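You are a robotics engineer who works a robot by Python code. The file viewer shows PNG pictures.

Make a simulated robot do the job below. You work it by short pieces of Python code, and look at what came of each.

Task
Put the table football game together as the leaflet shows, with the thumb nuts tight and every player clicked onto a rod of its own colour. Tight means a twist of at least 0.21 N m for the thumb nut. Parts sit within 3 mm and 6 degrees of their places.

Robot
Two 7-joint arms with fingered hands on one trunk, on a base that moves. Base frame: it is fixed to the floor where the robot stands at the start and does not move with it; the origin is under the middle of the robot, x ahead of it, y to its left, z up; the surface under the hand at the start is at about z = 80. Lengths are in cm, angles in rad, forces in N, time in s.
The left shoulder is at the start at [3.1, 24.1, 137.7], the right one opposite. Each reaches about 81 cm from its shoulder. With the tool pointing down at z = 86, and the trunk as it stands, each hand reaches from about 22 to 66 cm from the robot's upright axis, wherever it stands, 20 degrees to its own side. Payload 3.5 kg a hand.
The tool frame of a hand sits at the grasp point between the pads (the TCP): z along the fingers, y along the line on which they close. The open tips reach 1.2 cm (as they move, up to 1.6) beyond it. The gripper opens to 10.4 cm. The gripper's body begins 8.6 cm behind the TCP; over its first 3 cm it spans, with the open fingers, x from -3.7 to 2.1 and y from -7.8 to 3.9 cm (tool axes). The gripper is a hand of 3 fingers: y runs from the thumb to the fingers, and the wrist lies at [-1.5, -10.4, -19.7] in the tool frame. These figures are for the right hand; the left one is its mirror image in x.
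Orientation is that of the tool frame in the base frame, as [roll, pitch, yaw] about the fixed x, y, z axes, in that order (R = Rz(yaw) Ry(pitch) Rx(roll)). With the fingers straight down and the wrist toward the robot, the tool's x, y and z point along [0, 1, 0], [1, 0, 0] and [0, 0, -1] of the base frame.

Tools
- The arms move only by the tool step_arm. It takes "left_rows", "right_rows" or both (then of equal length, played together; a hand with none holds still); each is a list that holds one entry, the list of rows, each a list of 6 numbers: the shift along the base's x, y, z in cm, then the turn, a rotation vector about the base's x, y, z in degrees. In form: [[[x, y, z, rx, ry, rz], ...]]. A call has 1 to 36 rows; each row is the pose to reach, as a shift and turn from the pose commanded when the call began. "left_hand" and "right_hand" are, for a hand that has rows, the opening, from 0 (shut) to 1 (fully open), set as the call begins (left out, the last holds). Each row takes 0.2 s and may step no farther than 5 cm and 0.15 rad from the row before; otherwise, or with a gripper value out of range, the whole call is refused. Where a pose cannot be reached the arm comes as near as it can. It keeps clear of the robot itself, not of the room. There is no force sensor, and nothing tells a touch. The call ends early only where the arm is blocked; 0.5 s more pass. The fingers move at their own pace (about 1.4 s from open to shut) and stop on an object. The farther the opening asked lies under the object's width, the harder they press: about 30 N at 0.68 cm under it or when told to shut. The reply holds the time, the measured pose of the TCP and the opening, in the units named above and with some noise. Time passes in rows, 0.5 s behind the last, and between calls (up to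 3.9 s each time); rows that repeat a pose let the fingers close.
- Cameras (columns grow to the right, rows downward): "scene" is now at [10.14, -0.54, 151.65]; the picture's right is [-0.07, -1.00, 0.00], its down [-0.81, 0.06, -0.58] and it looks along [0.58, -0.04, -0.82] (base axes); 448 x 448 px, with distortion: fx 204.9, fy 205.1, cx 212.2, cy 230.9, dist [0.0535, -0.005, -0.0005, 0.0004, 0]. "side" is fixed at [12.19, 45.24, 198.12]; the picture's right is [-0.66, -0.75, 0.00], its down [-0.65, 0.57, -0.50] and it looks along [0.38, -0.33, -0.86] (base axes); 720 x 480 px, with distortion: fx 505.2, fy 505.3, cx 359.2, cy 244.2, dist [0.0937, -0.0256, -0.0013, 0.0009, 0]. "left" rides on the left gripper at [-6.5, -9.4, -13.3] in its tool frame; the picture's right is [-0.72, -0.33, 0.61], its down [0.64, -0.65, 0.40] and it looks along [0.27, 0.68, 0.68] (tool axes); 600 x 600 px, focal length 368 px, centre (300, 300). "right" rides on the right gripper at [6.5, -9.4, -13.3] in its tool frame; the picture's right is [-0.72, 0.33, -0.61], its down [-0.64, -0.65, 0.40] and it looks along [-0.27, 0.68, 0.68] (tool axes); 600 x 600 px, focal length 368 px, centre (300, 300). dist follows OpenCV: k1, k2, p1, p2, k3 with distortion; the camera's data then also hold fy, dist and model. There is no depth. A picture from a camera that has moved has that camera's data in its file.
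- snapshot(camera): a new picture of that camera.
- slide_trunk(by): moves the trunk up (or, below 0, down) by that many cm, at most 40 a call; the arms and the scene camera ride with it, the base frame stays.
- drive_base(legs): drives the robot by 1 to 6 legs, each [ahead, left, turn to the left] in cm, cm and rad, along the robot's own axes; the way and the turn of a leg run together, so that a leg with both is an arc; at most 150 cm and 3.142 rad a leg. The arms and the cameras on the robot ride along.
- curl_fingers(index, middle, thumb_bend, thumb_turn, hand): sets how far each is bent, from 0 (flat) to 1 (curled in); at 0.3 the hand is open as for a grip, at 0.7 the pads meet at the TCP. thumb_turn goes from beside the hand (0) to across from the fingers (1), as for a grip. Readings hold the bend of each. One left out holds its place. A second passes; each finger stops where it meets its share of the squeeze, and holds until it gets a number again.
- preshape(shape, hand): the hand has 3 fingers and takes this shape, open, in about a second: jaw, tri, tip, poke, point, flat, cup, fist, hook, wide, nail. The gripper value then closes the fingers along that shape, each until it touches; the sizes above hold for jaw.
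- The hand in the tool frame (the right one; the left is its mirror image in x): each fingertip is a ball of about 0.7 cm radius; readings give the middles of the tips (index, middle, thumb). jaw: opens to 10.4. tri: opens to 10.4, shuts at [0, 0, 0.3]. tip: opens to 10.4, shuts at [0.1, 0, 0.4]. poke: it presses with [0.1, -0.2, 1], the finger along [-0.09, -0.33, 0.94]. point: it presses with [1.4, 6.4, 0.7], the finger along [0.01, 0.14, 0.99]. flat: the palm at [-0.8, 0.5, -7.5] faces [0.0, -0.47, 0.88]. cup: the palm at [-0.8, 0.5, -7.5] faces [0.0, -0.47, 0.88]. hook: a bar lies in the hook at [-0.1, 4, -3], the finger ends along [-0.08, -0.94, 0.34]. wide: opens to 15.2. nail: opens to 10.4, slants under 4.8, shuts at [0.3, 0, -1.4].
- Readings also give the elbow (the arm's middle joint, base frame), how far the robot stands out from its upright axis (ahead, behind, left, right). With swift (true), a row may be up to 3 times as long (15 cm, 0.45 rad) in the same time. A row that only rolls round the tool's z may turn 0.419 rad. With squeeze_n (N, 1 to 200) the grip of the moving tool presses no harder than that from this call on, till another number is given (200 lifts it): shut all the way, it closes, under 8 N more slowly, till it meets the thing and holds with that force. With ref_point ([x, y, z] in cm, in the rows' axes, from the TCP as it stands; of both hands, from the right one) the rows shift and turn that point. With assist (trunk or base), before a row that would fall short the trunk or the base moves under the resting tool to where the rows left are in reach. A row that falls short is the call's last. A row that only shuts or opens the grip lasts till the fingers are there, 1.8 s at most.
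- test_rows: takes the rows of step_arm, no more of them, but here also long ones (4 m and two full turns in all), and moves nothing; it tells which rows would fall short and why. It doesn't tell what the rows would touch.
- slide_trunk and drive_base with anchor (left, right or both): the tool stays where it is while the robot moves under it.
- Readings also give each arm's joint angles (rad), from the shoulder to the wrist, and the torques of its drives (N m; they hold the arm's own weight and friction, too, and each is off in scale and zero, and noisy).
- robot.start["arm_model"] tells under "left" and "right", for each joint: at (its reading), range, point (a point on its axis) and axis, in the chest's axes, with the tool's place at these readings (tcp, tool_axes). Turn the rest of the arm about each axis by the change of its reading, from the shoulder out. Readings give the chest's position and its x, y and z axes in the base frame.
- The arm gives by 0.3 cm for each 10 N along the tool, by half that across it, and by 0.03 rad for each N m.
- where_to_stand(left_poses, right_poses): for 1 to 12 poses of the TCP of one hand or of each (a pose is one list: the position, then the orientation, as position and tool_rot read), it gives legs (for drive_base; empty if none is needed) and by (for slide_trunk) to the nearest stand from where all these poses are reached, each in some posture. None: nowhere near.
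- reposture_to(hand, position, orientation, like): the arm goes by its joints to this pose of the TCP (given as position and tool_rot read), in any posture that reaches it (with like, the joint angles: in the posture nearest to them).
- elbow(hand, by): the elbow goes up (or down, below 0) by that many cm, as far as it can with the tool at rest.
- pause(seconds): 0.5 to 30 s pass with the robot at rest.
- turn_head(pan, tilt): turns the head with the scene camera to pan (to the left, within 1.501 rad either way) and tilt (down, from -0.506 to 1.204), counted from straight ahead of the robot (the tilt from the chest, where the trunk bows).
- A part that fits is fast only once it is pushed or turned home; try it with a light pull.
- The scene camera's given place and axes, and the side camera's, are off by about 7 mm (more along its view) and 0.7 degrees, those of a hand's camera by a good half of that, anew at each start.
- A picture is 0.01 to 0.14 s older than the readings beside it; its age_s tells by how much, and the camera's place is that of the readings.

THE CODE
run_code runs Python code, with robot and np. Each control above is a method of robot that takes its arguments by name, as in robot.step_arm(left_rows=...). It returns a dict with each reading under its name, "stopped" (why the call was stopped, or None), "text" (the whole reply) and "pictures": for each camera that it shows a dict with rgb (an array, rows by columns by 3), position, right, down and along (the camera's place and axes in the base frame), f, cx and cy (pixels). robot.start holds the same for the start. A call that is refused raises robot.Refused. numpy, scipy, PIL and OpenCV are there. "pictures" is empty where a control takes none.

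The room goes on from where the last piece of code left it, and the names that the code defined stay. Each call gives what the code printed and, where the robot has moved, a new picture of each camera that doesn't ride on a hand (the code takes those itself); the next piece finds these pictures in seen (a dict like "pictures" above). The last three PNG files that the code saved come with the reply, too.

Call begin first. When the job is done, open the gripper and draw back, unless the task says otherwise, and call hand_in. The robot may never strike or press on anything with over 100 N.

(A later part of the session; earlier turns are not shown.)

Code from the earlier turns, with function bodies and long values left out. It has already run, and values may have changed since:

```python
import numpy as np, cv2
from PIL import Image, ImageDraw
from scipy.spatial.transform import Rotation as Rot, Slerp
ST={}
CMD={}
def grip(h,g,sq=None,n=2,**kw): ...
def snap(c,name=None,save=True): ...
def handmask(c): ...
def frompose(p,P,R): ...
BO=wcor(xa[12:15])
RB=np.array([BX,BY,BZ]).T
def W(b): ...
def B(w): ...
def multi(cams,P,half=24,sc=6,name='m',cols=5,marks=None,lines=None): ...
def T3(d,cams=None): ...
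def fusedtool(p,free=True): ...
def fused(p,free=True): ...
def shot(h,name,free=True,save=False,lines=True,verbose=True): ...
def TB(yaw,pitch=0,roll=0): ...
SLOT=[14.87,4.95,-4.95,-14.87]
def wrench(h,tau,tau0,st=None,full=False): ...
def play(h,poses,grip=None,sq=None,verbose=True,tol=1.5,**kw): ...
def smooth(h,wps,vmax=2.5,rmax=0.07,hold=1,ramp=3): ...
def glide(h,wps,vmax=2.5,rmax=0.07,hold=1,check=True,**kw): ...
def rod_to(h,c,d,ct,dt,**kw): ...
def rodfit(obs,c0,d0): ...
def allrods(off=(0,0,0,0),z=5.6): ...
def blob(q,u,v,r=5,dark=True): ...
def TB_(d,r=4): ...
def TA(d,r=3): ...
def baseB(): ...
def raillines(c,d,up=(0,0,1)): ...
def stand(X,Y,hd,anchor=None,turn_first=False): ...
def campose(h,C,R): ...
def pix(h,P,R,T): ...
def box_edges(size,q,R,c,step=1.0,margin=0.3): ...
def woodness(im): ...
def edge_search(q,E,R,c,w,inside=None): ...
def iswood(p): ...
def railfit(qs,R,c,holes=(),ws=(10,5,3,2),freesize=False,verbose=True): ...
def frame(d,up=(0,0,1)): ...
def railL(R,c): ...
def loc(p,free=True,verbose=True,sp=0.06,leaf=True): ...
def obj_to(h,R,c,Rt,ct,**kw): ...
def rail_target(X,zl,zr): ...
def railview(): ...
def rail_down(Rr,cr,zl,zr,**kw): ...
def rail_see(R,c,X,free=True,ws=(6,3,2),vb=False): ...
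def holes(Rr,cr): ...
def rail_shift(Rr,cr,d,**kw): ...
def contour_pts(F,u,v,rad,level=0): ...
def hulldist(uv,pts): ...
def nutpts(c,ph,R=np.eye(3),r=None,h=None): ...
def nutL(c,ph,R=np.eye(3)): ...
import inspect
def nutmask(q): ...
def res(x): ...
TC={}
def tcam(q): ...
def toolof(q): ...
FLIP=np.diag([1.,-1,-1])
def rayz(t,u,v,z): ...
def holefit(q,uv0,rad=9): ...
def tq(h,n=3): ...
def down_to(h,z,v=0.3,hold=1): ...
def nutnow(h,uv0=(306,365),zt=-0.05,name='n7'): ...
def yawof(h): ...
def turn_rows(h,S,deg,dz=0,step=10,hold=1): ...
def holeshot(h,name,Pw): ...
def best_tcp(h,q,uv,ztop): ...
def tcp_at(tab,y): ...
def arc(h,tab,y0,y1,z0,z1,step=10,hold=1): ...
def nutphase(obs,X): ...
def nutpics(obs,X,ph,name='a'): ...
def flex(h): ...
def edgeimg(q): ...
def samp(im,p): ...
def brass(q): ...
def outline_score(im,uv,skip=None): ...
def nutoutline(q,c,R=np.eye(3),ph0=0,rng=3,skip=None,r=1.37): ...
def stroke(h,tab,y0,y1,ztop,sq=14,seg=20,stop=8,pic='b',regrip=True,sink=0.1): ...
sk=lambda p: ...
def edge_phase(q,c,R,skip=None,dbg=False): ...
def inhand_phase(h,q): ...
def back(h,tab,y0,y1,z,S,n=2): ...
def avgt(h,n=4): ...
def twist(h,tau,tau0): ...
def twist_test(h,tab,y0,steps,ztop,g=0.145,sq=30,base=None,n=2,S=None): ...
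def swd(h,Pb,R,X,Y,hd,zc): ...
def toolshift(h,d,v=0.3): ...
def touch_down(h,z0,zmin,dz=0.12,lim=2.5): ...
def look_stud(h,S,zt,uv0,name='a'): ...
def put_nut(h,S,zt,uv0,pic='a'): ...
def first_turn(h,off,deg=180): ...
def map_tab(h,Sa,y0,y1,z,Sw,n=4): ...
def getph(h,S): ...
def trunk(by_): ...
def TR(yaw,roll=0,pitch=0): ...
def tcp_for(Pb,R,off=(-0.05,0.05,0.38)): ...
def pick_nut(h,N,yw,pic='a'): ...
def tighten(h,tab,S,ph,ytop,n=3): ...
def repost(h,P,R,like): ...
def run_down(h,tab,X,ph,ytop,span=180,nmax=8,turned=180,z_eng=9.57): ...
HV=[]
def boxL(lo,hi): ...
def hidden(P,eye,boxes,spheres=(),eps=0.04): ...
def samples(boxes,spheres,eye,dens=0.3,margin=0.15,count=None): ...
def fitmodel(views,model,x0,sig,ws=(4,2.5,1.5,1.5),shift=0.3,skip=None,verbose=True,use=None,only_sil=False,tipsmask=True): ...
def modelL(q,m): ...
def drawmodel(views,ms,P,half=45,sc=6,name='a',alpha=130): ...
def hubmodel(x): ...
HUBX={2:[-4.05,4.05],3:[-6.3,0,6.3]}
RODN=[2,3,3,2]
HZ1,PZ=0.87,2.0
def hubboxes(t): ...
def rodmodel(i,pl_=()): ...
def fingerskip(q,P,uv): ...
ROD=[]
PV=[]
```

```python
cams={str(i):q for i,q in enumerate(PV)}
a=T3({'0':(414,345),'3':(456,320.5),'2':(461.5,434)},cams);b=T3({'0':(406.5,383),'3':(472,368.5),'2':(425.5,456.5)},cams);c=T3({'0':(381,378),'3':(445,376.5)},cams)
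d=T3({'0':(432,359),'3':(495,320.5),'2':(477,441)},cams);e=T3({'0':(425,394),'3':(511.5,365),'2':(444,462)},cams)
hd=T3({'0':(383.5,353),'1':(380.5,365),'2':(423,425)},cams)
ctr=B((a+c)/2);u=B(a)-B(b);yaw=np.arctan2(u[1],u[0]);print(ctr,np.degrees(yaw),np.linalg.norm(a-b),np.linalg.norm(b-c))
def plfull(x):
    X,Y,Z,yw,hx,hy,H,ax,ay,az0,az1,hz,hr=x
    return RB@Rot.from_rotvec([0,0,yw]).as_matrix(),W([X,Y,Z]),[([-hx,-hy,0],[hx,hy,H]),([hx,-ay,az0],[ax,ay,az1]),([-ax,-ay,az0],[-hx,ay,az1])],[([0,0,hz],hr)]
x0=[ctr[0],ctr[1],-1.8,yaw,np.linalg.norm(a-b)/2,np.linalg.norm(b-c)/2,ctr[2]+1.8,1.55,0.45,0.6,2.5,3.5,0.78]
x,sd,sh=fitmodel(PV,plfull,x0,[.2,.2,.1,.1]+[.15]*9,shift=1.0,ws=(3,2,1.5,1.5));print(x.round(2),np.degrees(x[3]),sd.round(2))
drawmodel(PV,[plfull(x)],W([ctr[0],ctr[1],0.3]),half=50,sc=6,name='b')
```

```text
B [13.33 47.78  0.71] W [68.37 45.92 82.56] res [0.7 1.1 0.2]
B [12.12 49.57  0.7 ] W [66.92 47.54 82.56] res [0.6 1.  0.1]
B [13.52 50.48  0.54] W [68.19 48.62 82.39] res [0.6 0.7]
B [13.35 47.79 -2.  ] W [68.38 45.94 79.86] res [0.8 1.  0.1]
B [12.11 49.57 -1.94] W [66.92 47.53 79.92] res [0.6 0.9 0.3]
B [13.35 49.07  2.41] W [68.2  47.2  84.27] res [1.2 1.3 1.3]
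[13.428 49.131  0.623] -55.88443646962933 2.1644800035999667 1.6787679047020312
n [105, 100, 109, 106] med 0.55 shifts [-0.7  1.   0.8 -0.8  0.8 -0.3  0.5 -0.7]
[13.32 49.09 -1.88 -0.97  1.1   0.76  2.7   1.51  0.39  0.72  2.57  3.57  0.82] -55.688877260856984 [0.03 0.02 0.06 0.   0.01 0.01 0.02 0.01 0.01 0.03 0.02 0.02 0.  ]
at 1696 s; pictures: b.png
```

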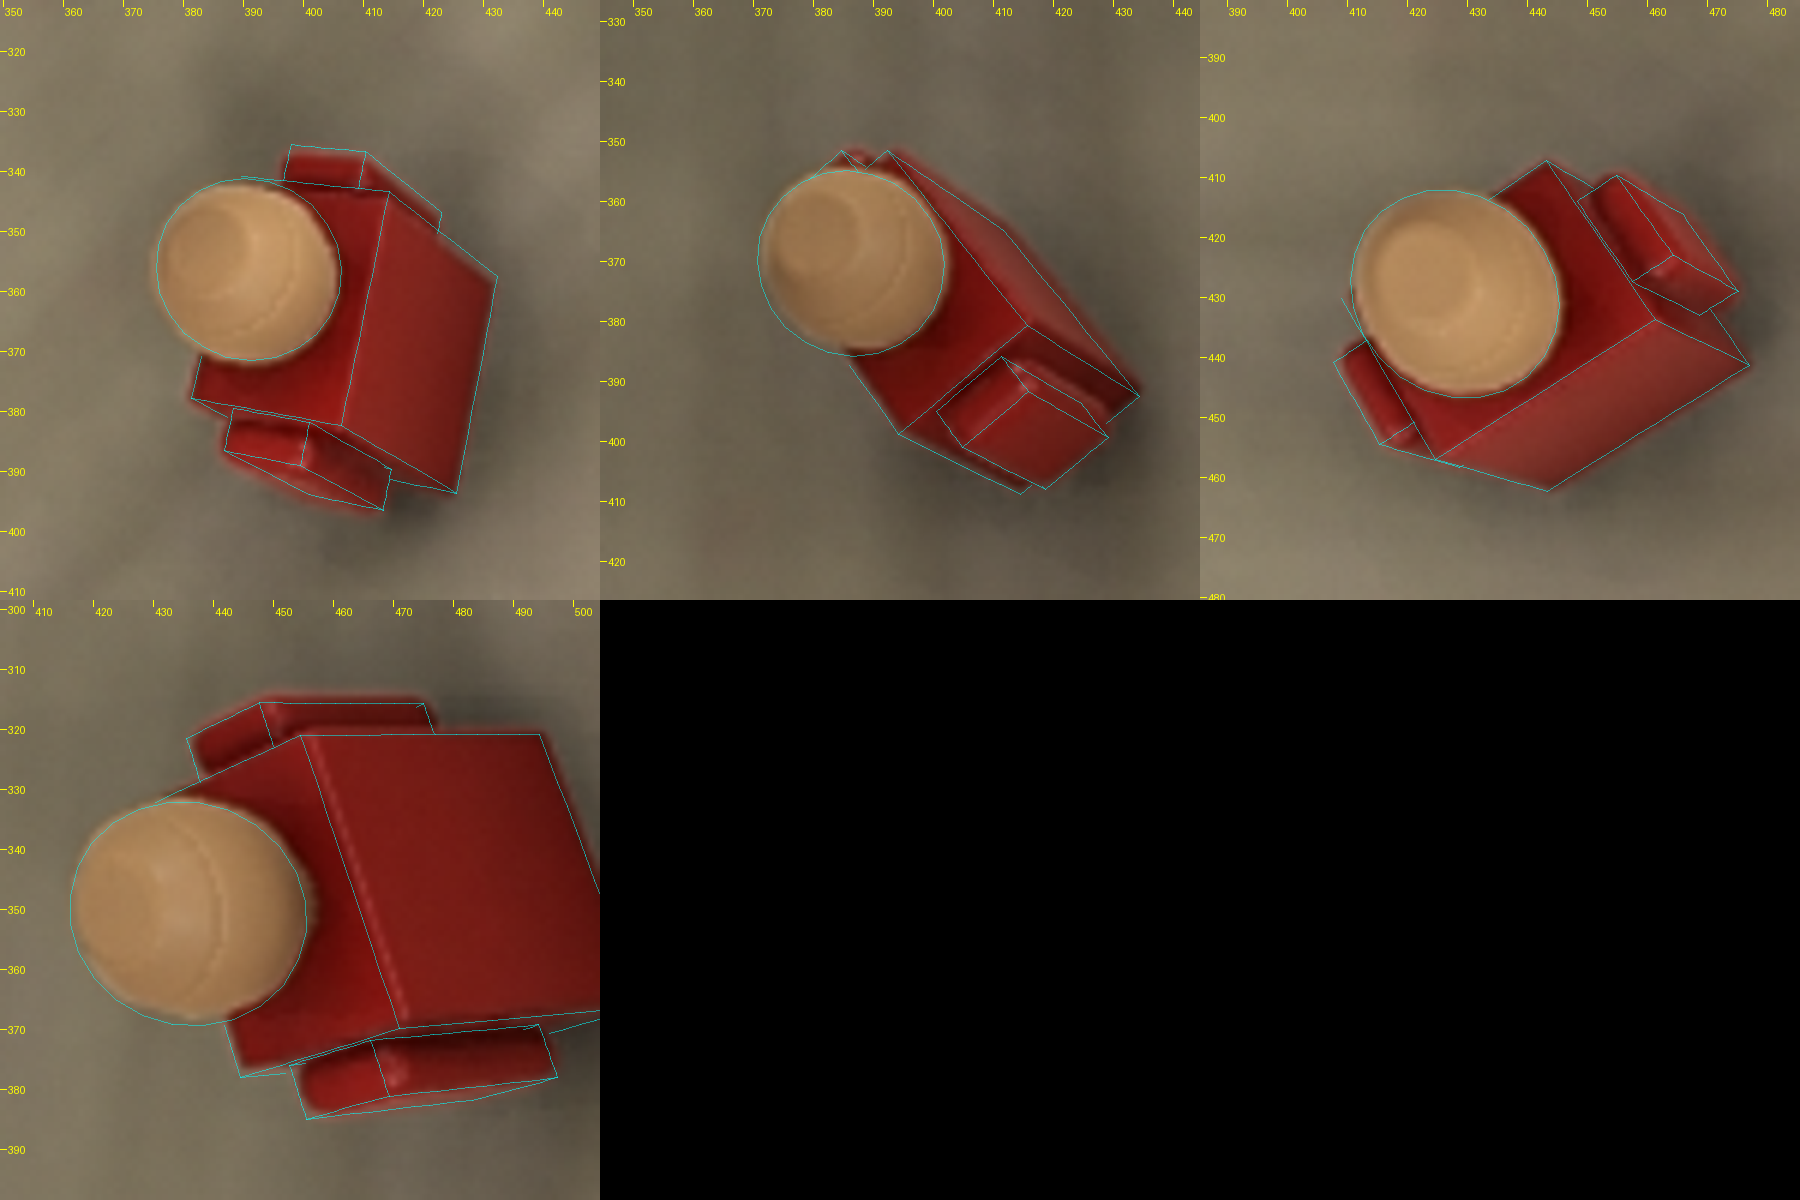

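```python
PLB=[([-1.1,-0.77,0],[1.1,0.77,2.68]),([1.1,-0.4,0.7],[1.52,0.4,2.56]),([-1.52,-0.4,0.7],[-1.1,0.4,2.56])];PLS=[([0,0,3.55],0.81)]
def pltable(x): return RB@Rot.from_rotvec([0,0,x[3]]).as_matrix(),W(x[:3]),PLB,PLS
def segdist(P,D,a,b):
    """distance between the rays P+tD (t>0) and the segment a-b"""
    best=np.full(len(P),9e9)
    for s in np.linspace(0,1,9):
        c=a+(b-a)*s;t=np.clip(((c-P)*D).sum(1),0,None);best=np.minimum(best,np.linalg.norm(P+D*t[:,None]-c,axis=1))
    return best
def capskip(hands):
    """hands: list of (P,R,tips in the tool frame) that may hide things"""
    def sk(q,P,uv):
        D=q['position']-P;D=D/np.linalg.norm(D,axis=1)[:,None];out=np.zeros(len(P),bool)
        for T,R,tp in hands:
            for k,t in enumerate(np.array(tp)):
                up=np.array([0,-1.2,-2.0]) if k==2 else np.array([0,0.9,-2.0]);rad=0.95 if k==2 else 0.82
                out|=segdist(P,D,T+R@t,T+R@(t+up))<rad
                out|=segdist(P,D,T+R@(t+up),T+R@(t+up*2.6))<rad+0.35
        return out
    return sk
def ownskip(q):
    P,R=toolof(q);sk=capskip([(P,R,q['state'][q['cam']+'_fingertips'])]);return sk
def fit_table(qs,x0,sig=(.3,.3,.08,.15),ws=(5,3,2,1.5,1.5),pic='a',shift=0.6):
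    sk=lambda q,P,uv:ownskip(q)(q,P,uv)
    x,sd,sh=fitmodel(qs,pltable,x0,sig,ws=ws,shift=shift,skip=sk);print('player',x[:3].round(2),'yaw',np.degrees(x[3]).round(1),sd.round(2))
    if pic: drawmodel(qs,[pltable(x)],W(x[:3]+[0,0,2]),half=50,sc=6,name=pic)
    return x
xp=np.array([13.32,49.09,-1.8,np.radians(-55.7)])
grip('left',0.3,n=2,verbose=False)
yw=34.3
glide('left',[(W([14,50,9]),TB(yw)),(W([xp[0],xp[1],5.0]),TB(yw))],vmax=2,rmax=0.12,hold=2)
q=shot('left','pv4',verbose=False);xp=fit_table([q],xp);print(ST['left_fingertips'])
```

```text
left B [13.38 49.2   5.09] err [0.06 0.11 0.09] [ 0.1 -0.1  0. ] w 3.05 q [ 0.29  1.01 -0.48  1.66  0.35 -1.29  1.43] t 1701.4
n [82] med 0.58 shifts [0.1 0.1]
player [13.29 49.08 -1.87] yaw -55.8 [0.04 0.05 0.06 0.01]
[[-0.84, 2.31, 0.4], [0.89, 2.33, 0.4], [-0.01, -2.4, 0.25]]
at 1701 s; pictures: scene, side, a.png
```

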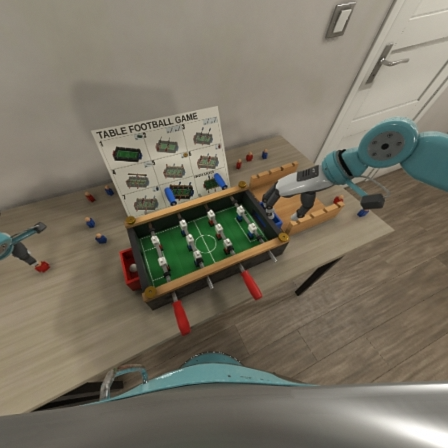

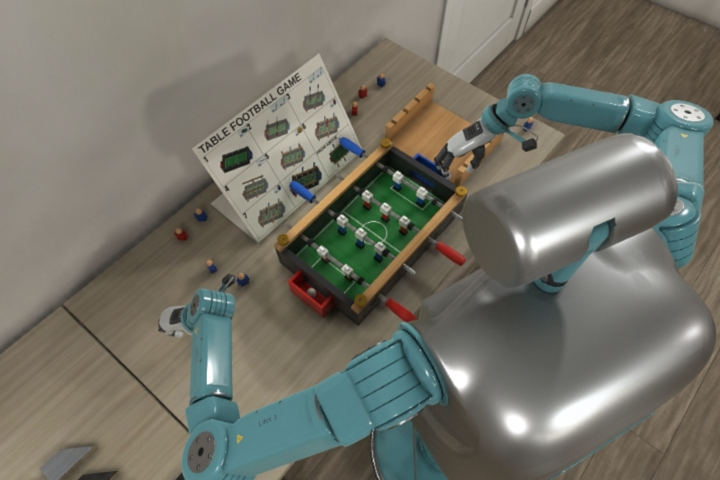

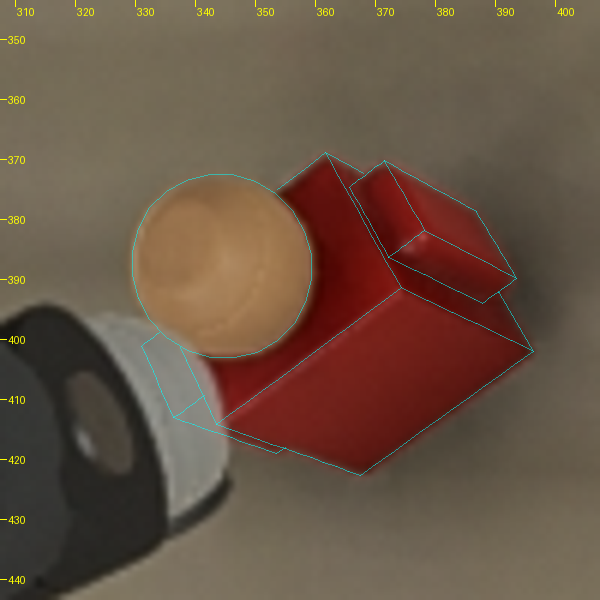

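```python
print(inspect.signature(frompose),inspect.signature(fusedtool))
TCold={h:TC[h].copy() for h in TC}
for h in ('left','right'):
    p=snap(h,save=False);c=fused(p);ft=fusedtool(p) if len(inspect.signature(fusedtool).parameters)<=2 else None
    P,R=ft[:2];a=np.r_[R.T@(c['position']-P),R.T@c['right'],R.T@c['down'],R.T@c['along'],c['f'],c['cx'],c['cy']];print(h,a.round(3),(a-TC[h])[:3].round(3))
```

```text
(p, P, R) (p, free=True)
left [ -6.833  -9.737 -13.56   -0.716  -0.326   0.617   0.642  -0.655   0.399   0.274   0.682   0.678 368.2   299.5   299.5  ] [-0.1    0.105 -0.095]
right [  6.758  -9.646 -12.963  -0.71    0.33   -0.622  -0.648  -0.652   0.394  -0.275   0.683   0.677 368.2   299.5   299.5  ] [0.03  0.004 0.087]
at 1701 s; pictures: none, as the robot has not moved
```

```python
for h in ('left','right'):
    p=snap(h,save=False);c=fused(p);P,R=fusedtool(p)[:2];TC[h]=np.r_[R.T@(c['position']-P),R.T@c['right'],R.T@c['down'],R.T@c['along'],c['f'],c['cx'],c['cy']]
GZ=1.75
def plhand(x): return Rot.from_rotvec(x[3:6]).as_matrix()@FLIP,np.array(x[:3]),PLB,PLS
def tview(p):
    t=tcam(p);t['cam']=p['cam'];return t
def fit_hand(p,x0=None,sig=(.2,.2,.06,.03,.03,.06),ws=(4,2.5,1.5,1.5),pic='a',extra=()):
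    h=p['cam'];x0=np.array([0,0,GZ,0,0,0]) if x0 is None else x0;t=tview(p)
    sk=capskip([(np.zeros(3),np.eye(3),p['state'][h+'_fingertips'])])
    x,sd,sh=fitmodel([t]+list(extra),plhand,x0,sig,ws=ws,shift=0.15,skip=sk,verbose=False);print('in hand',x[:3].round(2),np.degrees(x[3:]).round(1),'sd',sd[:3].round(2),np.degrees(sd[3:]).round(1))
    if pic: drawmodel([t]+list(extra),[plhand(x)],x[:3]-[0,0,1.8],half=50,sc=6,name=pic)
    return x
glide('left',[(W([xp[0],xp[1],-1.8+GZ]),TB(yw))],vmax=0.9,hold=2)
xh=fit_hand(snap('left',save=False),sig=(.2,.2,.06,.005,.005,.06));print(ST['left_fingertips'])
```

```text
left B [13.2  49.1   0.01] err [-0.09  0.01  0.06] [ 0.1 -0.1  0. ] w 3.05 q [ 0.28  0.92 -0.52  1.52  0.26 -1.18  1.44] t 1703.5
in hand [-0.05  0.06  1.78] [ 0.1  0.1 -1.8] sd [0.02 0.03 0.04] [0.2 0.2 0.5]
[[-0.84, 2.31, 0.4], [0.89, 2.33, 0.4], [-0.01, -2.4, 0.25]]
at 1704 s; pictures: scene, side, a.png
```

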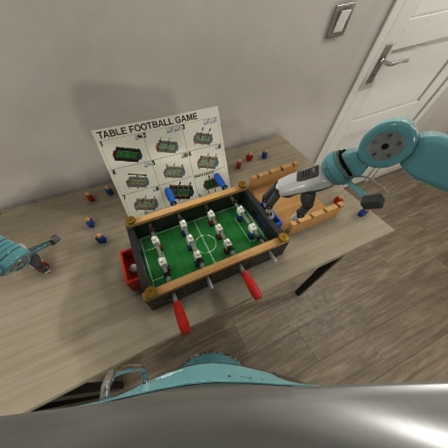

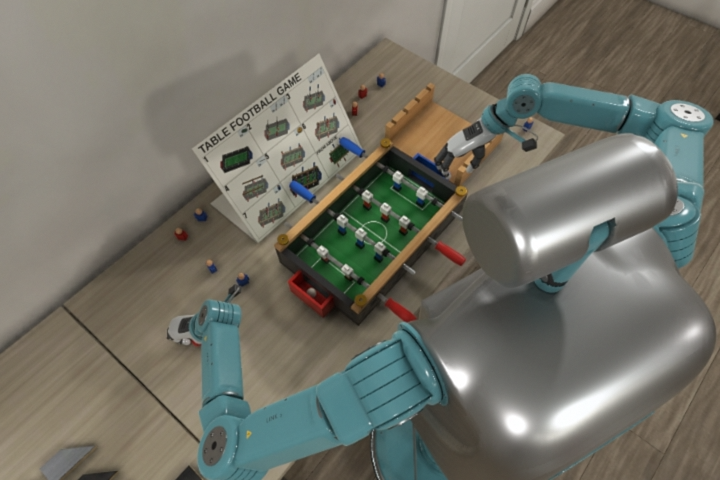

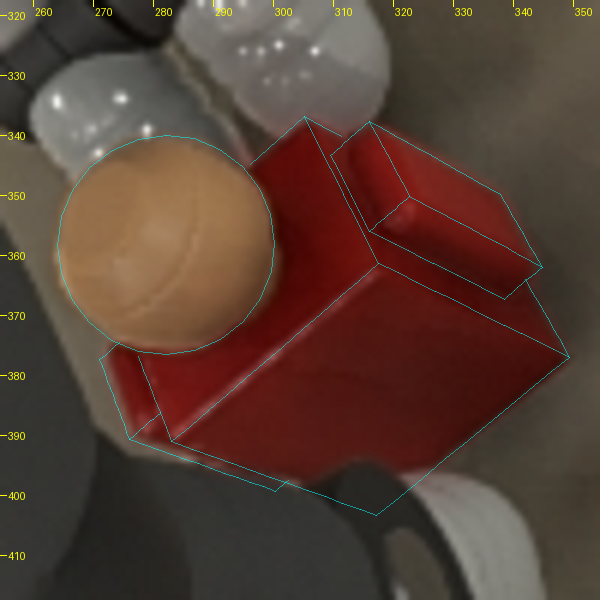

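```python
toolshift('left',[-0.06,0.08,0])
grip('left',0.095,sq=6,n=8);print(ST['left_fingertips'])
xh=fit_hand(snap('left',save=False),pic='a')
grip('left',0.06,sq=18,n=4);print(ST['left_fingertips'])
down_to('left',2.5,0.8)
xh=fit_hand(snap('left',save=False),xh,pic='b')
```

```text
left B [13.5  49.1  -0.03] err [0.1  0.02 0.02] [ 0.1 -0.1  0. ] w 1.13 q [ 0.29  0.91 -0.52  1.51  0.26 -1.18  1.44] t 1706.9
[[-0.82, 1.19, 0.43], [0.93, 1.17, 0.44], [0.15, -1.53, 0.29]]
in hand [ 0.06 -0.17  1.78] [ 1.7  0.5 -0.8] sd [0.02 0.04 0.05] [0.5 0.4 0.7]
left B [13.5  49.1  -0.05] err [0.1  0.02 0.  ] [ 0.1 -0.1  0. ] w 1.11 q [ 0.29  0.91 -0.52  1.51  0.26 -1.18  1.44] t 1707.9
[[-0.92, 1.13, 0.36], [0.93, 1.17, 0.44], [0.04, -1.44, 0.32]]
in hand [ 0.08 -0.15  1.74] [ 2.1  1.3 -1.1] sd [0.02 0.04 0.05] [0.5 0.4 0.7]
at 1710 s; pictures: scene, side, a.png, b.png
```

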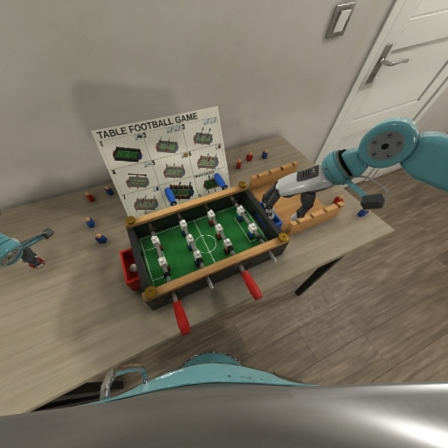

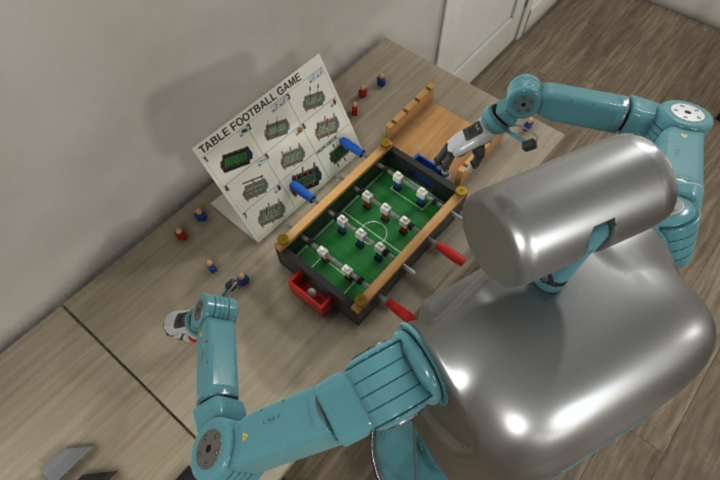

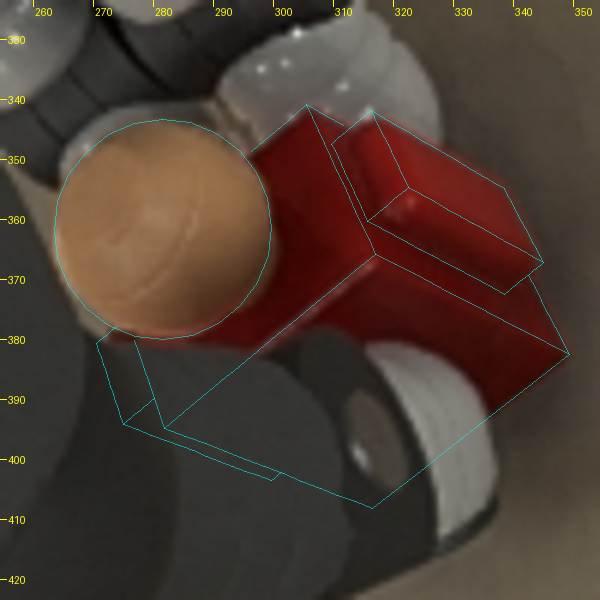

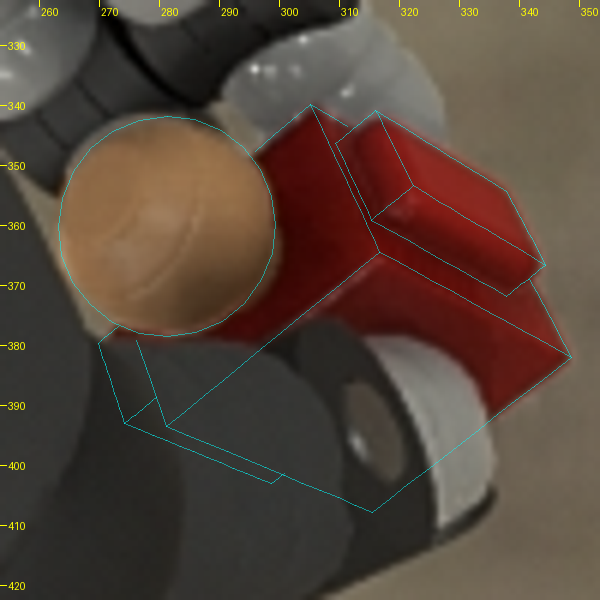

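```python
def hubframe(i,k):
    X,Y,Z,a,sp=ROD[i];t=([-sp,sp] if RODN[i]==2 else [-sp,0,sp])[k];R=RB@Rot.from_rotvec([a,0,0]).as_matrix()
    return R,W([X+t,Y,Z])+R[:,2]*HZ1
def tool_for(h,xh,i,k,gap,upright=False):
    R,o=hubframe(i,k)
    if upright: o=o-R[:,2]*HZ1+RB[:,2]*HZ1;R=RB
    if h=='right': R=R@np.diag([-1.,-1,1])
    Rh,c=plhand(xh)[:2];Rt=R@Rh.T;return o+R[:,2]*gap-Rt@c,Rt
ON=[[False]*n for n in RODN]
def rodmodel(i):
    def m(x):
        X,Y,Z,a,sp=x;ts=[-sp,sp] if RODN[i]==2 else [-sp,0,sp];bx=sum([hubboxes(t) for t in ts],[]);S_=[]
        for k,t in enumerate(ts):
            if ON[i][k]:
                o=np.array([t,0,HZ1]);bx+=[(o+lo,o+hi) for lo,hi in PLB];S_+=[(o+c,r) for c,r in PLS]
        return RB@Rot.from_rotvec([a,0,0]).as_matrix(),W([X,Y,Z]),bx,S_
    return m
WALLB=[([-13.5,-22,-2],[-11.3,22,7.75]),([11.3,-22,-2],[13.5,22,7.75]),([-13.5,19.8,-2],[13.5,22,6.6]),([-13.5,-22,-2],[13.5,-19.8,6.6])]
def sceneskip(i,held=None):
    def sk(q,P,uv):
        out=fingerskip(q,P,uv)|ownskip(q)(q,P,uv);Pb=(P-BO)@RB;eye=B(q['position']);out|=hidden(Pb,eye,WALLB,eps=-0.05)
        for j in range(4):
            if j!=i:
                R,c,bx,sp=rodmodel(j)(ROD[j]);out|=hidden((P-c)@R,R.T@(q['position']-c),bx+[([-12,-.48,-.48],[12,.48,.48])],sp,eps=-0.08)
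        R,c,bx,sp=rodmodel(i)(ROD[i]);Pr=(P-c)@R;out|=hidden(Pr,R.T@(q['position']-c),[([-12,-.45,-.45],[12,.45,.45])],eps=0.0)
        if held is not None:
            R,c=held;out|=hidden((P-c)@R,R.T@(q['position']-c),PLB,PLS,eps=-0.12)
        return out
    return sk
def measure(h,xh,i,k,pic='a',ws=(3,2,1.5),name='k0'):
    q=shot(h,name,verbose=False);P,R=toolof(q)
    xh=fit_hand(q['raw'],xh,sig=(.1,.1,.03,.02,.02,.03),ws=(2.5,1.5,1.5),pic=None)
    Rh,c=plhand(xh)[:2];Rp,cp=R@Rh,P+R@c
    x0=ROD[i].copy();x0[1]=SLOT[i]*0.5+x0[1]*0.5;x0[2]=5.6
    x,sd,sh=fitmodel([q],rodmodel(i),x0,[.15,.1,.02,.04,.01],ws=ws,shift=0.2,skip=sceneskip(i,(Rp,cp)),verbose=False);ROD[i]=x
    Rr,o=hubframe(i,k);d=Rr.T@(cp-o)
    if h=='right': Rp=Rp@np.diag([-1.,-1,1])
    rv=Rot.from_matrix(Rr.T@Rp).as_rotvec()
    print('rod',x[:3].round(2),'spin %.1f'%np.degrees(x[3]),'| player off',d.round(2),'deg',np.degrees(rv).round(1))
    im=drawmodel([q],[rodmodel(i)(x),(Rp,cp,PLB,PLS)],o+[0,0,1.5],half=62,sc=5 if pic is None else 7,name=pic,alpha=90)
    return xh,d,rv,im
down_to('left',15,2.5)
P,R=tool_for('left',xh,0,1,2.8)
glide('left',[(W([6,30,15]),TB(-40)),(P+[0,0,3],R),(P,R)],vmax=3,rmax=0.12,hold=2)
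xh,d,rv,im=measure('left',xh,0,1);print(B(ST['left_elbow']))
```

```text
left B [ 3.97 15.43 10.92] err [-0.02 -0.02 -0.06] [-0.2  0.1  0.3] w 1.08 q [ 0.72  0.71 -0.78  1.61  1.45 -1.03 -0.75] t 1718.2
in hand [ 0.03 -0.18  1.74] [ 1.2  1.  -1. ] sd [0.02 0.03 0.03] [0.5 0.4 0.7]
rod [ 0.   14.91  5.59] spin -7.0 | player off [-0.06  0.03  2.73] deg [-0.8  0.3  0.1]
[-11.772  50.158  28.614]
at 1718 s; pictures: scene, side, a.png
```

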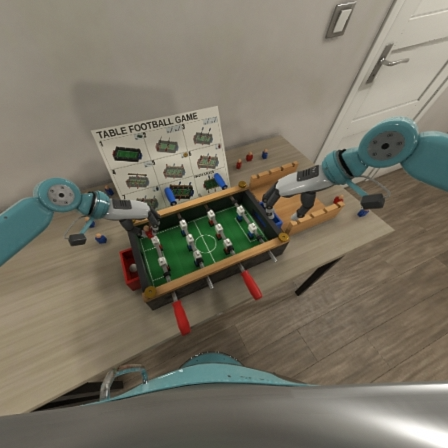

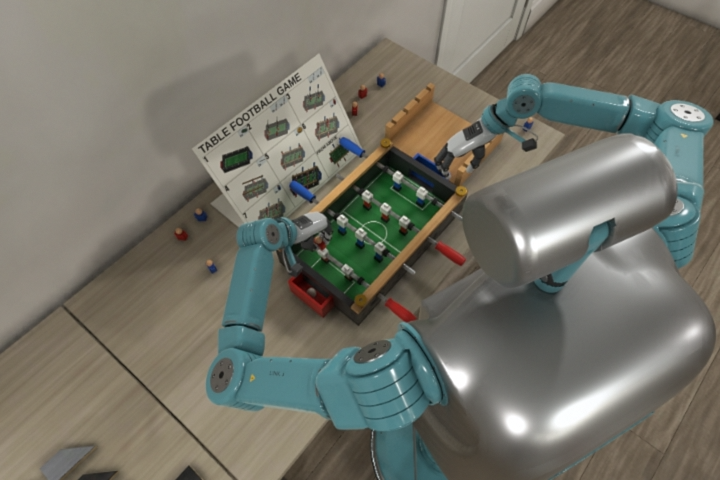

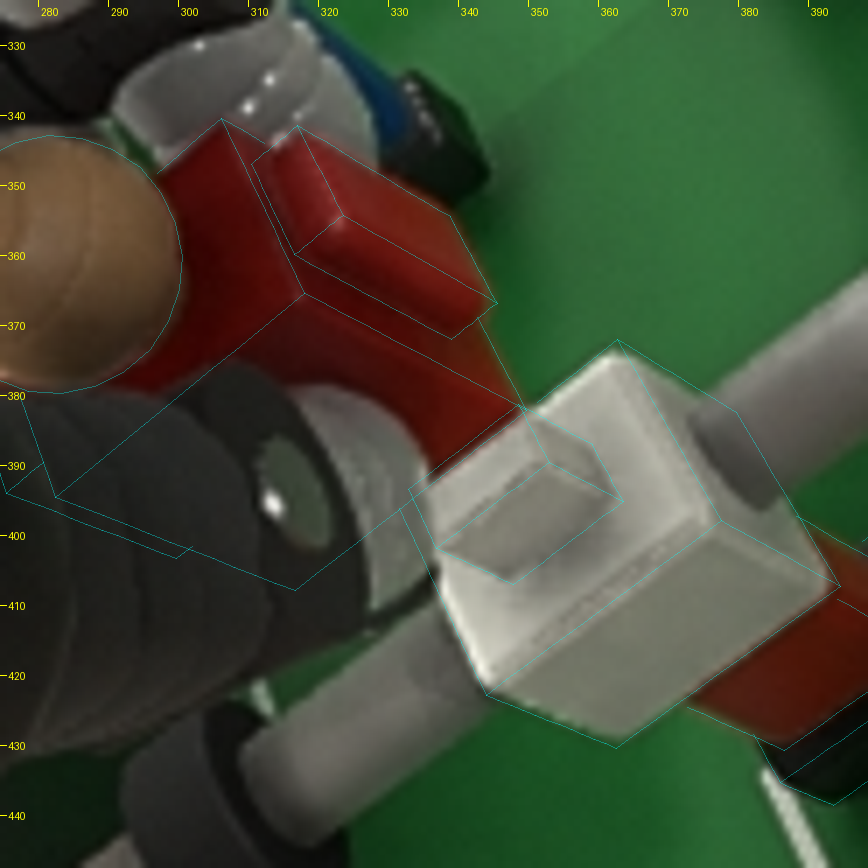

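```python
def nudge(h,i,k,d,rv=None,xh=None,v=0.3,hold=1):
    """shift by d in the rod's axes, turn by rv about the player's foot"""
    Rr,o=hubframe(i,k);P,R=CMD[h]
    if rv is not None:
        Rm=Rot.from_rotvec(Rr@rv).as_matrix();piv=P+R@plhand(xh)[1];P=piv+Rm@(P-piv);R=Rm@R
    return play(h,smooth(h,[(P+Rr@np.array(d,float),R)],v,0.05,hold),verbose=False)
def line_up(h,xh,i,k,gap=1.4,tol=0.04,n=4):
    for it in range(n):
        xh,d,rv,im=measure(h,xh,i,k,pic=None)
        e=np.array([0,0,gap])-d
        if np.abs(e[:2]).max()<tol and abs(e[2])<0.12: break
        if it<n-1: nudge(h,i,k,e*(1 if it==0 else 0.7),-rv*0.7 if np.abs(rv).max()>0.012 else None,xh,v=0.4,hold=2)
    return xh,d
def feel(h,xh,i,k,gaps,g0,lim=5,pic='a',t0=None):
    t0=avgt(h,2)[0] if t0 is None else t0;ims=[];g=g0
    for gp in gaps:
        nudge(h,i,k,[0,0,gp-g],v=0.15);g=gp;f=wrench(h,ST[h+'_joint torques'],t0)@RB
        print('cmd gap',gp,'F',f.round(1),end=' ');xh,d,rv,im=measure(h,xh,i,k,pic=None,ws=(2.5,1.5,1.5));ims.append(im.resize((400,400)))
        if f[2]<-lim: break
    I=Image.new('RGB',(400*min(len(ims),4),400*(-(-len(ims)//4))));[I.paste(m,(400*(j%4),400*(j//4))) for j,m in enumerate(ims)];I.save(pic+'.png')
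    return xh,d,g,t0
xh,d=line_up('left',xh,0,1)
xh,d,g,t0=feel('left',xh,0,1,[1.2,1.05,0.9,0.75],d[2],lim=3.5)
```

```text
in hand [ 0.01 -0.17  1.75] [ 1.1  0.6 -1.3] sd [0.02 0.03 0.03] [0.5 0.4 0.7]
rod [-0.   14.92  5.6 ] spin -7.0 | player off [-0.07  0.02  2.72] deg [-0.9  0.7  0.3]
in hand [ 0.06 -0.18  1.75] [ 1.   1.  -0.1] sd [0.02 0.03 0.03] [0.5 0.4 0.7]
rod [-0.01 14.91  5.6 ] spin -6.8 | player off [-0.06  0.05  1.5 ] deg [-0.3 -0.1 -1.4]
in hand [ 0.07 -0.17  1.75] [0.8 1.1 0.2] sd [0.02 0.03 0.03] [0.5 0.4 0.7]
rod [-0.01 14.91  5.6 ] spin -6.9 | player off [ 0.03 -0.04  1.36] deg [-0.3 -0.3 -0.7]
in hand [ 0.07 -0.17  1.75] [0.8 1.2 0.3] sd [0.02 0.03 0.03] [0.5 0.4 0.7]
rod [-0.01 14.91  5.6 ] spin -6.9 | player off [0.09 0.05 1.37] deg [-0.3 -0.3 -0.8]
cmd gap 1.2 F [ 0.1 -0.1 -0.3] in hand [ 0.08 -0.18  1.74] [ 0.5  1.1 -0.2] sd [0.02 0.03 0.03] [0.5 0.4 0.7]
rod [-0.02 14.91  5.61] spin -6.8 | player off [ 0.05 -0.01  1.24] deg [-0.7 -0.2 -0.2]
cmd gap 1.05 F [-0.2  0.3  0. ] in hand [ 0.08 -0.19  1.74] [ 0.2  1.  -0.4] sd [0.02 0.03 0.03] [0.5 0.4 0.7]
rod [-0.01 14.91  5.61] spin -6.8 | player off [0.05 0.04 1.03] deg [-1.  -0.2 -0. ]
cmd gap 0.9 F [-0.1  0.2 -0.5] in hand [ 0.09 -0.2   1.73] [ 0.3  1.1 -1.1] sd [0.02 0.03 0.03] [0.5 0.4 0.7]
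rod [-0.01 14.91  5.61] spin -7.5 | player off [0.06 0.03 0.94] deg [-0.1 -0.3  0.6]
cmd gap 0.75 F [ 0.2  0.3 -0.2] in hand [ 0.1  -0.22  1.73] [ 0.6  1.3 -1.8] sd [0.02 0.03 0.03] [0.5 0.4 0.7]
rod [-0.01 14.92  5.61] spin -8.5 | player off [0.07 0.04 0.74] deg [ 1.1 -0.5  1.3]
at 1728 s; pictures: scene, side, a.png
```

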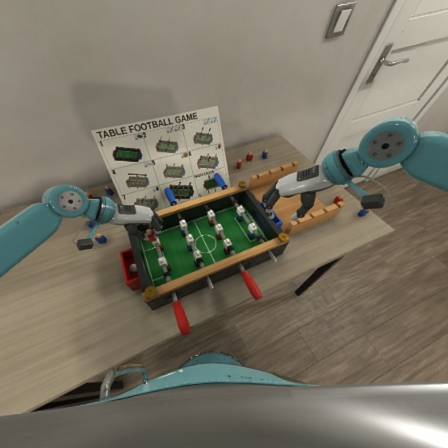

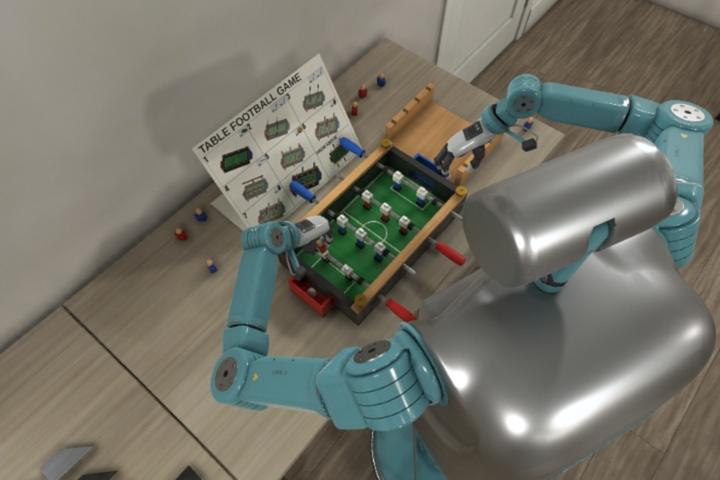

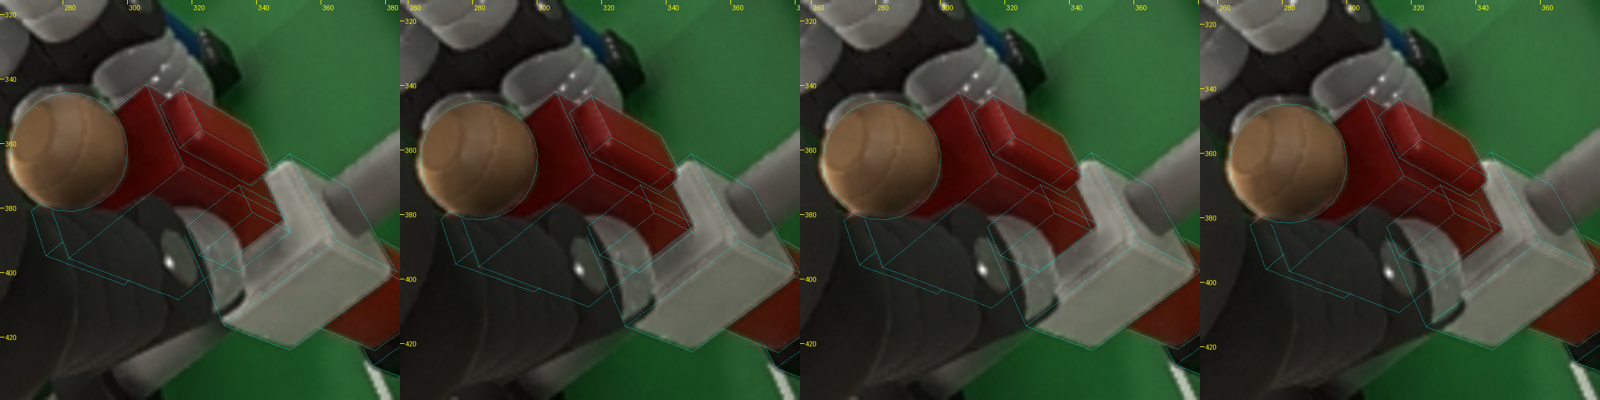

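```python
def fit_hand(p,x0=None,sig=(.2,.2,.06,.03,.03,.06),ws=(4,2.5,1.5,1.5),pic='a',extra=(),verbose=None):
    h=p['cam'];x0=np.array([0,0,GZ,0,0,0]) if x0 is None else x0;t=tview(p)
    sk=capskip([(np.zeros(3),np.eye(3),p['state'][h+'_fingertips'])])
    x,sd,sh=fitmodel([t]+list(extra),plhand,x0,sig,ws=ws,shift=0.15,skip=sk,verbose=False);print('in hand',x[:3].round(2),np.degrees(x[3:]).round(1),end='\n' if pic else ' ')
    if pic: drawmodel([t]+list(extra),[plhand(x)],x[:3]-[0,0,1.8],half=50,sc=6,name=pic)
    return x
nudge('left',0,1,[-0.04,-0.08,0],v=0.15)
xh,d,g,t0=feel('left',xh,0,1,[0.55,0.4,0.25,0.1,-0.05,-0.2],g,lim=5,t0=t0)
```

```text
cmd gap 0.55 F [-0.2  0.4 -1.7] in hand [ 0.07 -0.22  1.73] [ 1.   1.3 -0.1] rod [-0.06 14.91  5.61] spin -5.5 | player off [ 0.07 -0.01  0.69] deg [-1.4 -0.5 -0.3]
cmd gap 0.4 F [-0.2  0.1 -0.3] in hand [ 0.06 -0.2   1.73] [-0.4  1.2 -0.4] rod [-0.06 14.91  5.61] spin -5.8 | player off [0.05 0.01 0.46] deg [-2.5 -0.3  0. ]
cmd gap 0.25 F [-0.5 -1.  -1.3] in hand [ 0.08 -0.2   1.73] [ 0.1  1.7 -0.6] rod [-0.06 14.91  5.61] spin -4.4 | player off [ 0.05 -0.01  0.37] deg [-3.5 -0.9  0.2]
cmd gap 0.1 F [-0.3 -0.6 -1.1] in hand [ 0.07 -0.2   1.73] [-0.   1.6 -0.8] rod [-0.07 14.91  5.61] spin -5.4 | player off [ 0.05 -0.01  0.2 ] deg [-2.5 -0.7  0.4]
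cmd gap -0.05 F [ 0.1 -1.4 -3. ] in hand [ 0.07 -0.21  1.72] [ 0.1  1.7 -0.6] rod [-0.06 14.92  5.61] spin -6.0 | player off [ 0.06 -0.    0.11] deg [-1.8 -0.8  0.2]
cmd gap -0.2 F [-0.5 -1.9 -4.2] in hand [ 0.08 -0.21  1.71] [ 0.6  1.6 -0.6] rod [-0.06 14.92  5.61] spin -7.0 | player off [ 0.08 -0.01  0.08] deg [-0.3 -0.9  0.2]
at 1735 s; pictures: scene, side, a.png
```

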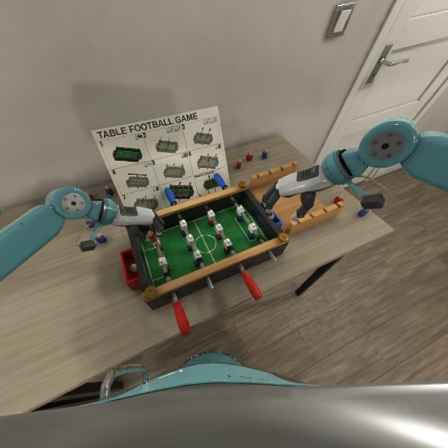

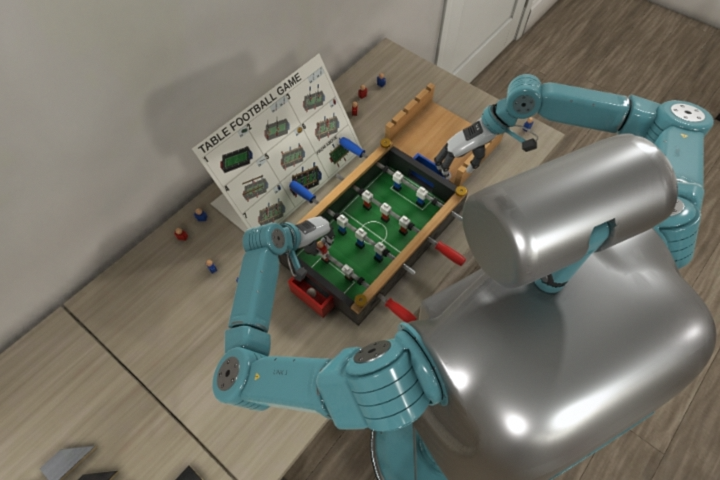

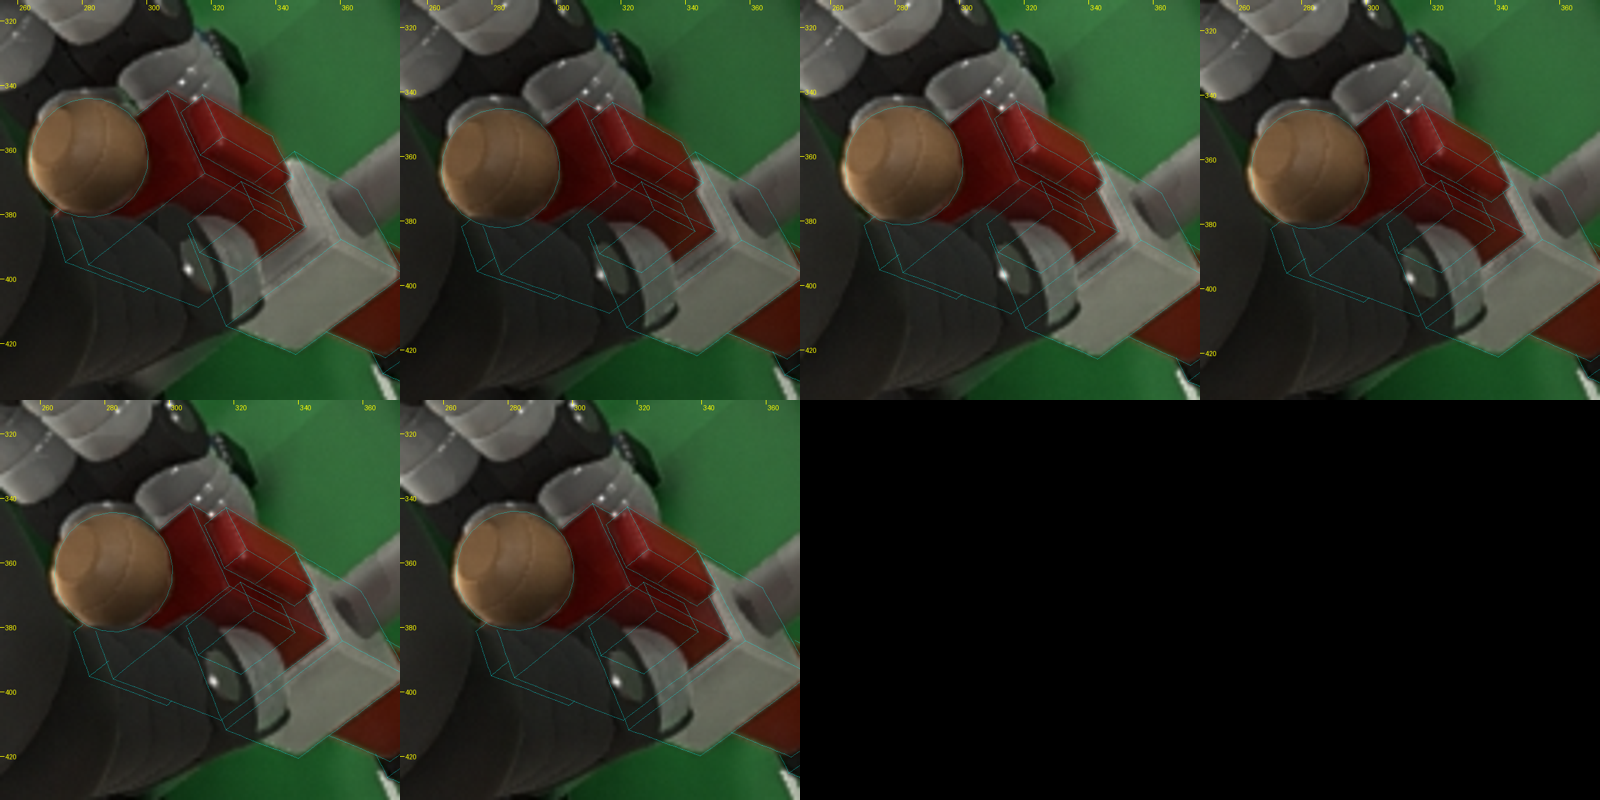

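```python
grip('left',0.04,sq=28,n=3,verbose=False)
xh,d,g,t0=feel('left',xh,0,1,[-0.35,-0.5,-0.65,-0.8,-0.95,-1.1],g,lim=15,t0=t0)
```

```text
cmd gap -0.35 F [ 0.4 -3.  -8.4] in hand [ 0.1  -0.21  1.7 ] [ 1.5  1.6 -0.1] rod [-0.06 14.91  5.61] spin -6.1 | player off [ 0.09 -0.03  0.05] deg [-0.4 -0.9 -0.2]
cmd gap -0.5 F [ 0.6 -2.4 -8.5] in hand [ 0.05 -0.22  1.69] [ 1.8  1.3 -0.5] rod [-0.06 14.91  5.61] spin -6.3 | player off [ 0.09 -0.03  0.03] deg [ 0.1 -0.6  0.1]
cmd gap -0.65 F [ -0.4  -3.  -11.6] in hand [ 0.05 -0.23  1.68] [ 2.   1.3 -0.4] rod [-0.06 14.91  5.61] spin -6.3 | player off [ 0.09 -0.02  0.05] deg [ 0.2 -0.7  0. ]
cmd gap -0.8 F [ -0.   -3.7 -15. ] in hand [ 0.05 -0.22  1.67] [ 2.1  1.2 -0.6] rod [-0.06 14.92  5.61] spin -6.2 | player off [ 0.09 -0.04  0.01] deg [ 0.  -0.6  0.2]
cmd gap -0.95 F [  2.9  -5.4 -18.5] in hand [ 0.03 -0.21  1.66] [ 2.6  1.1 -0.3] rod [-0.06 14.91  5.61] spin -5.9 | player off [ 0.1  -0.05  0.01] deg [ 0.3 -0.5 -0.1]
at 1741 s; pictures: scene, side, a.png
```

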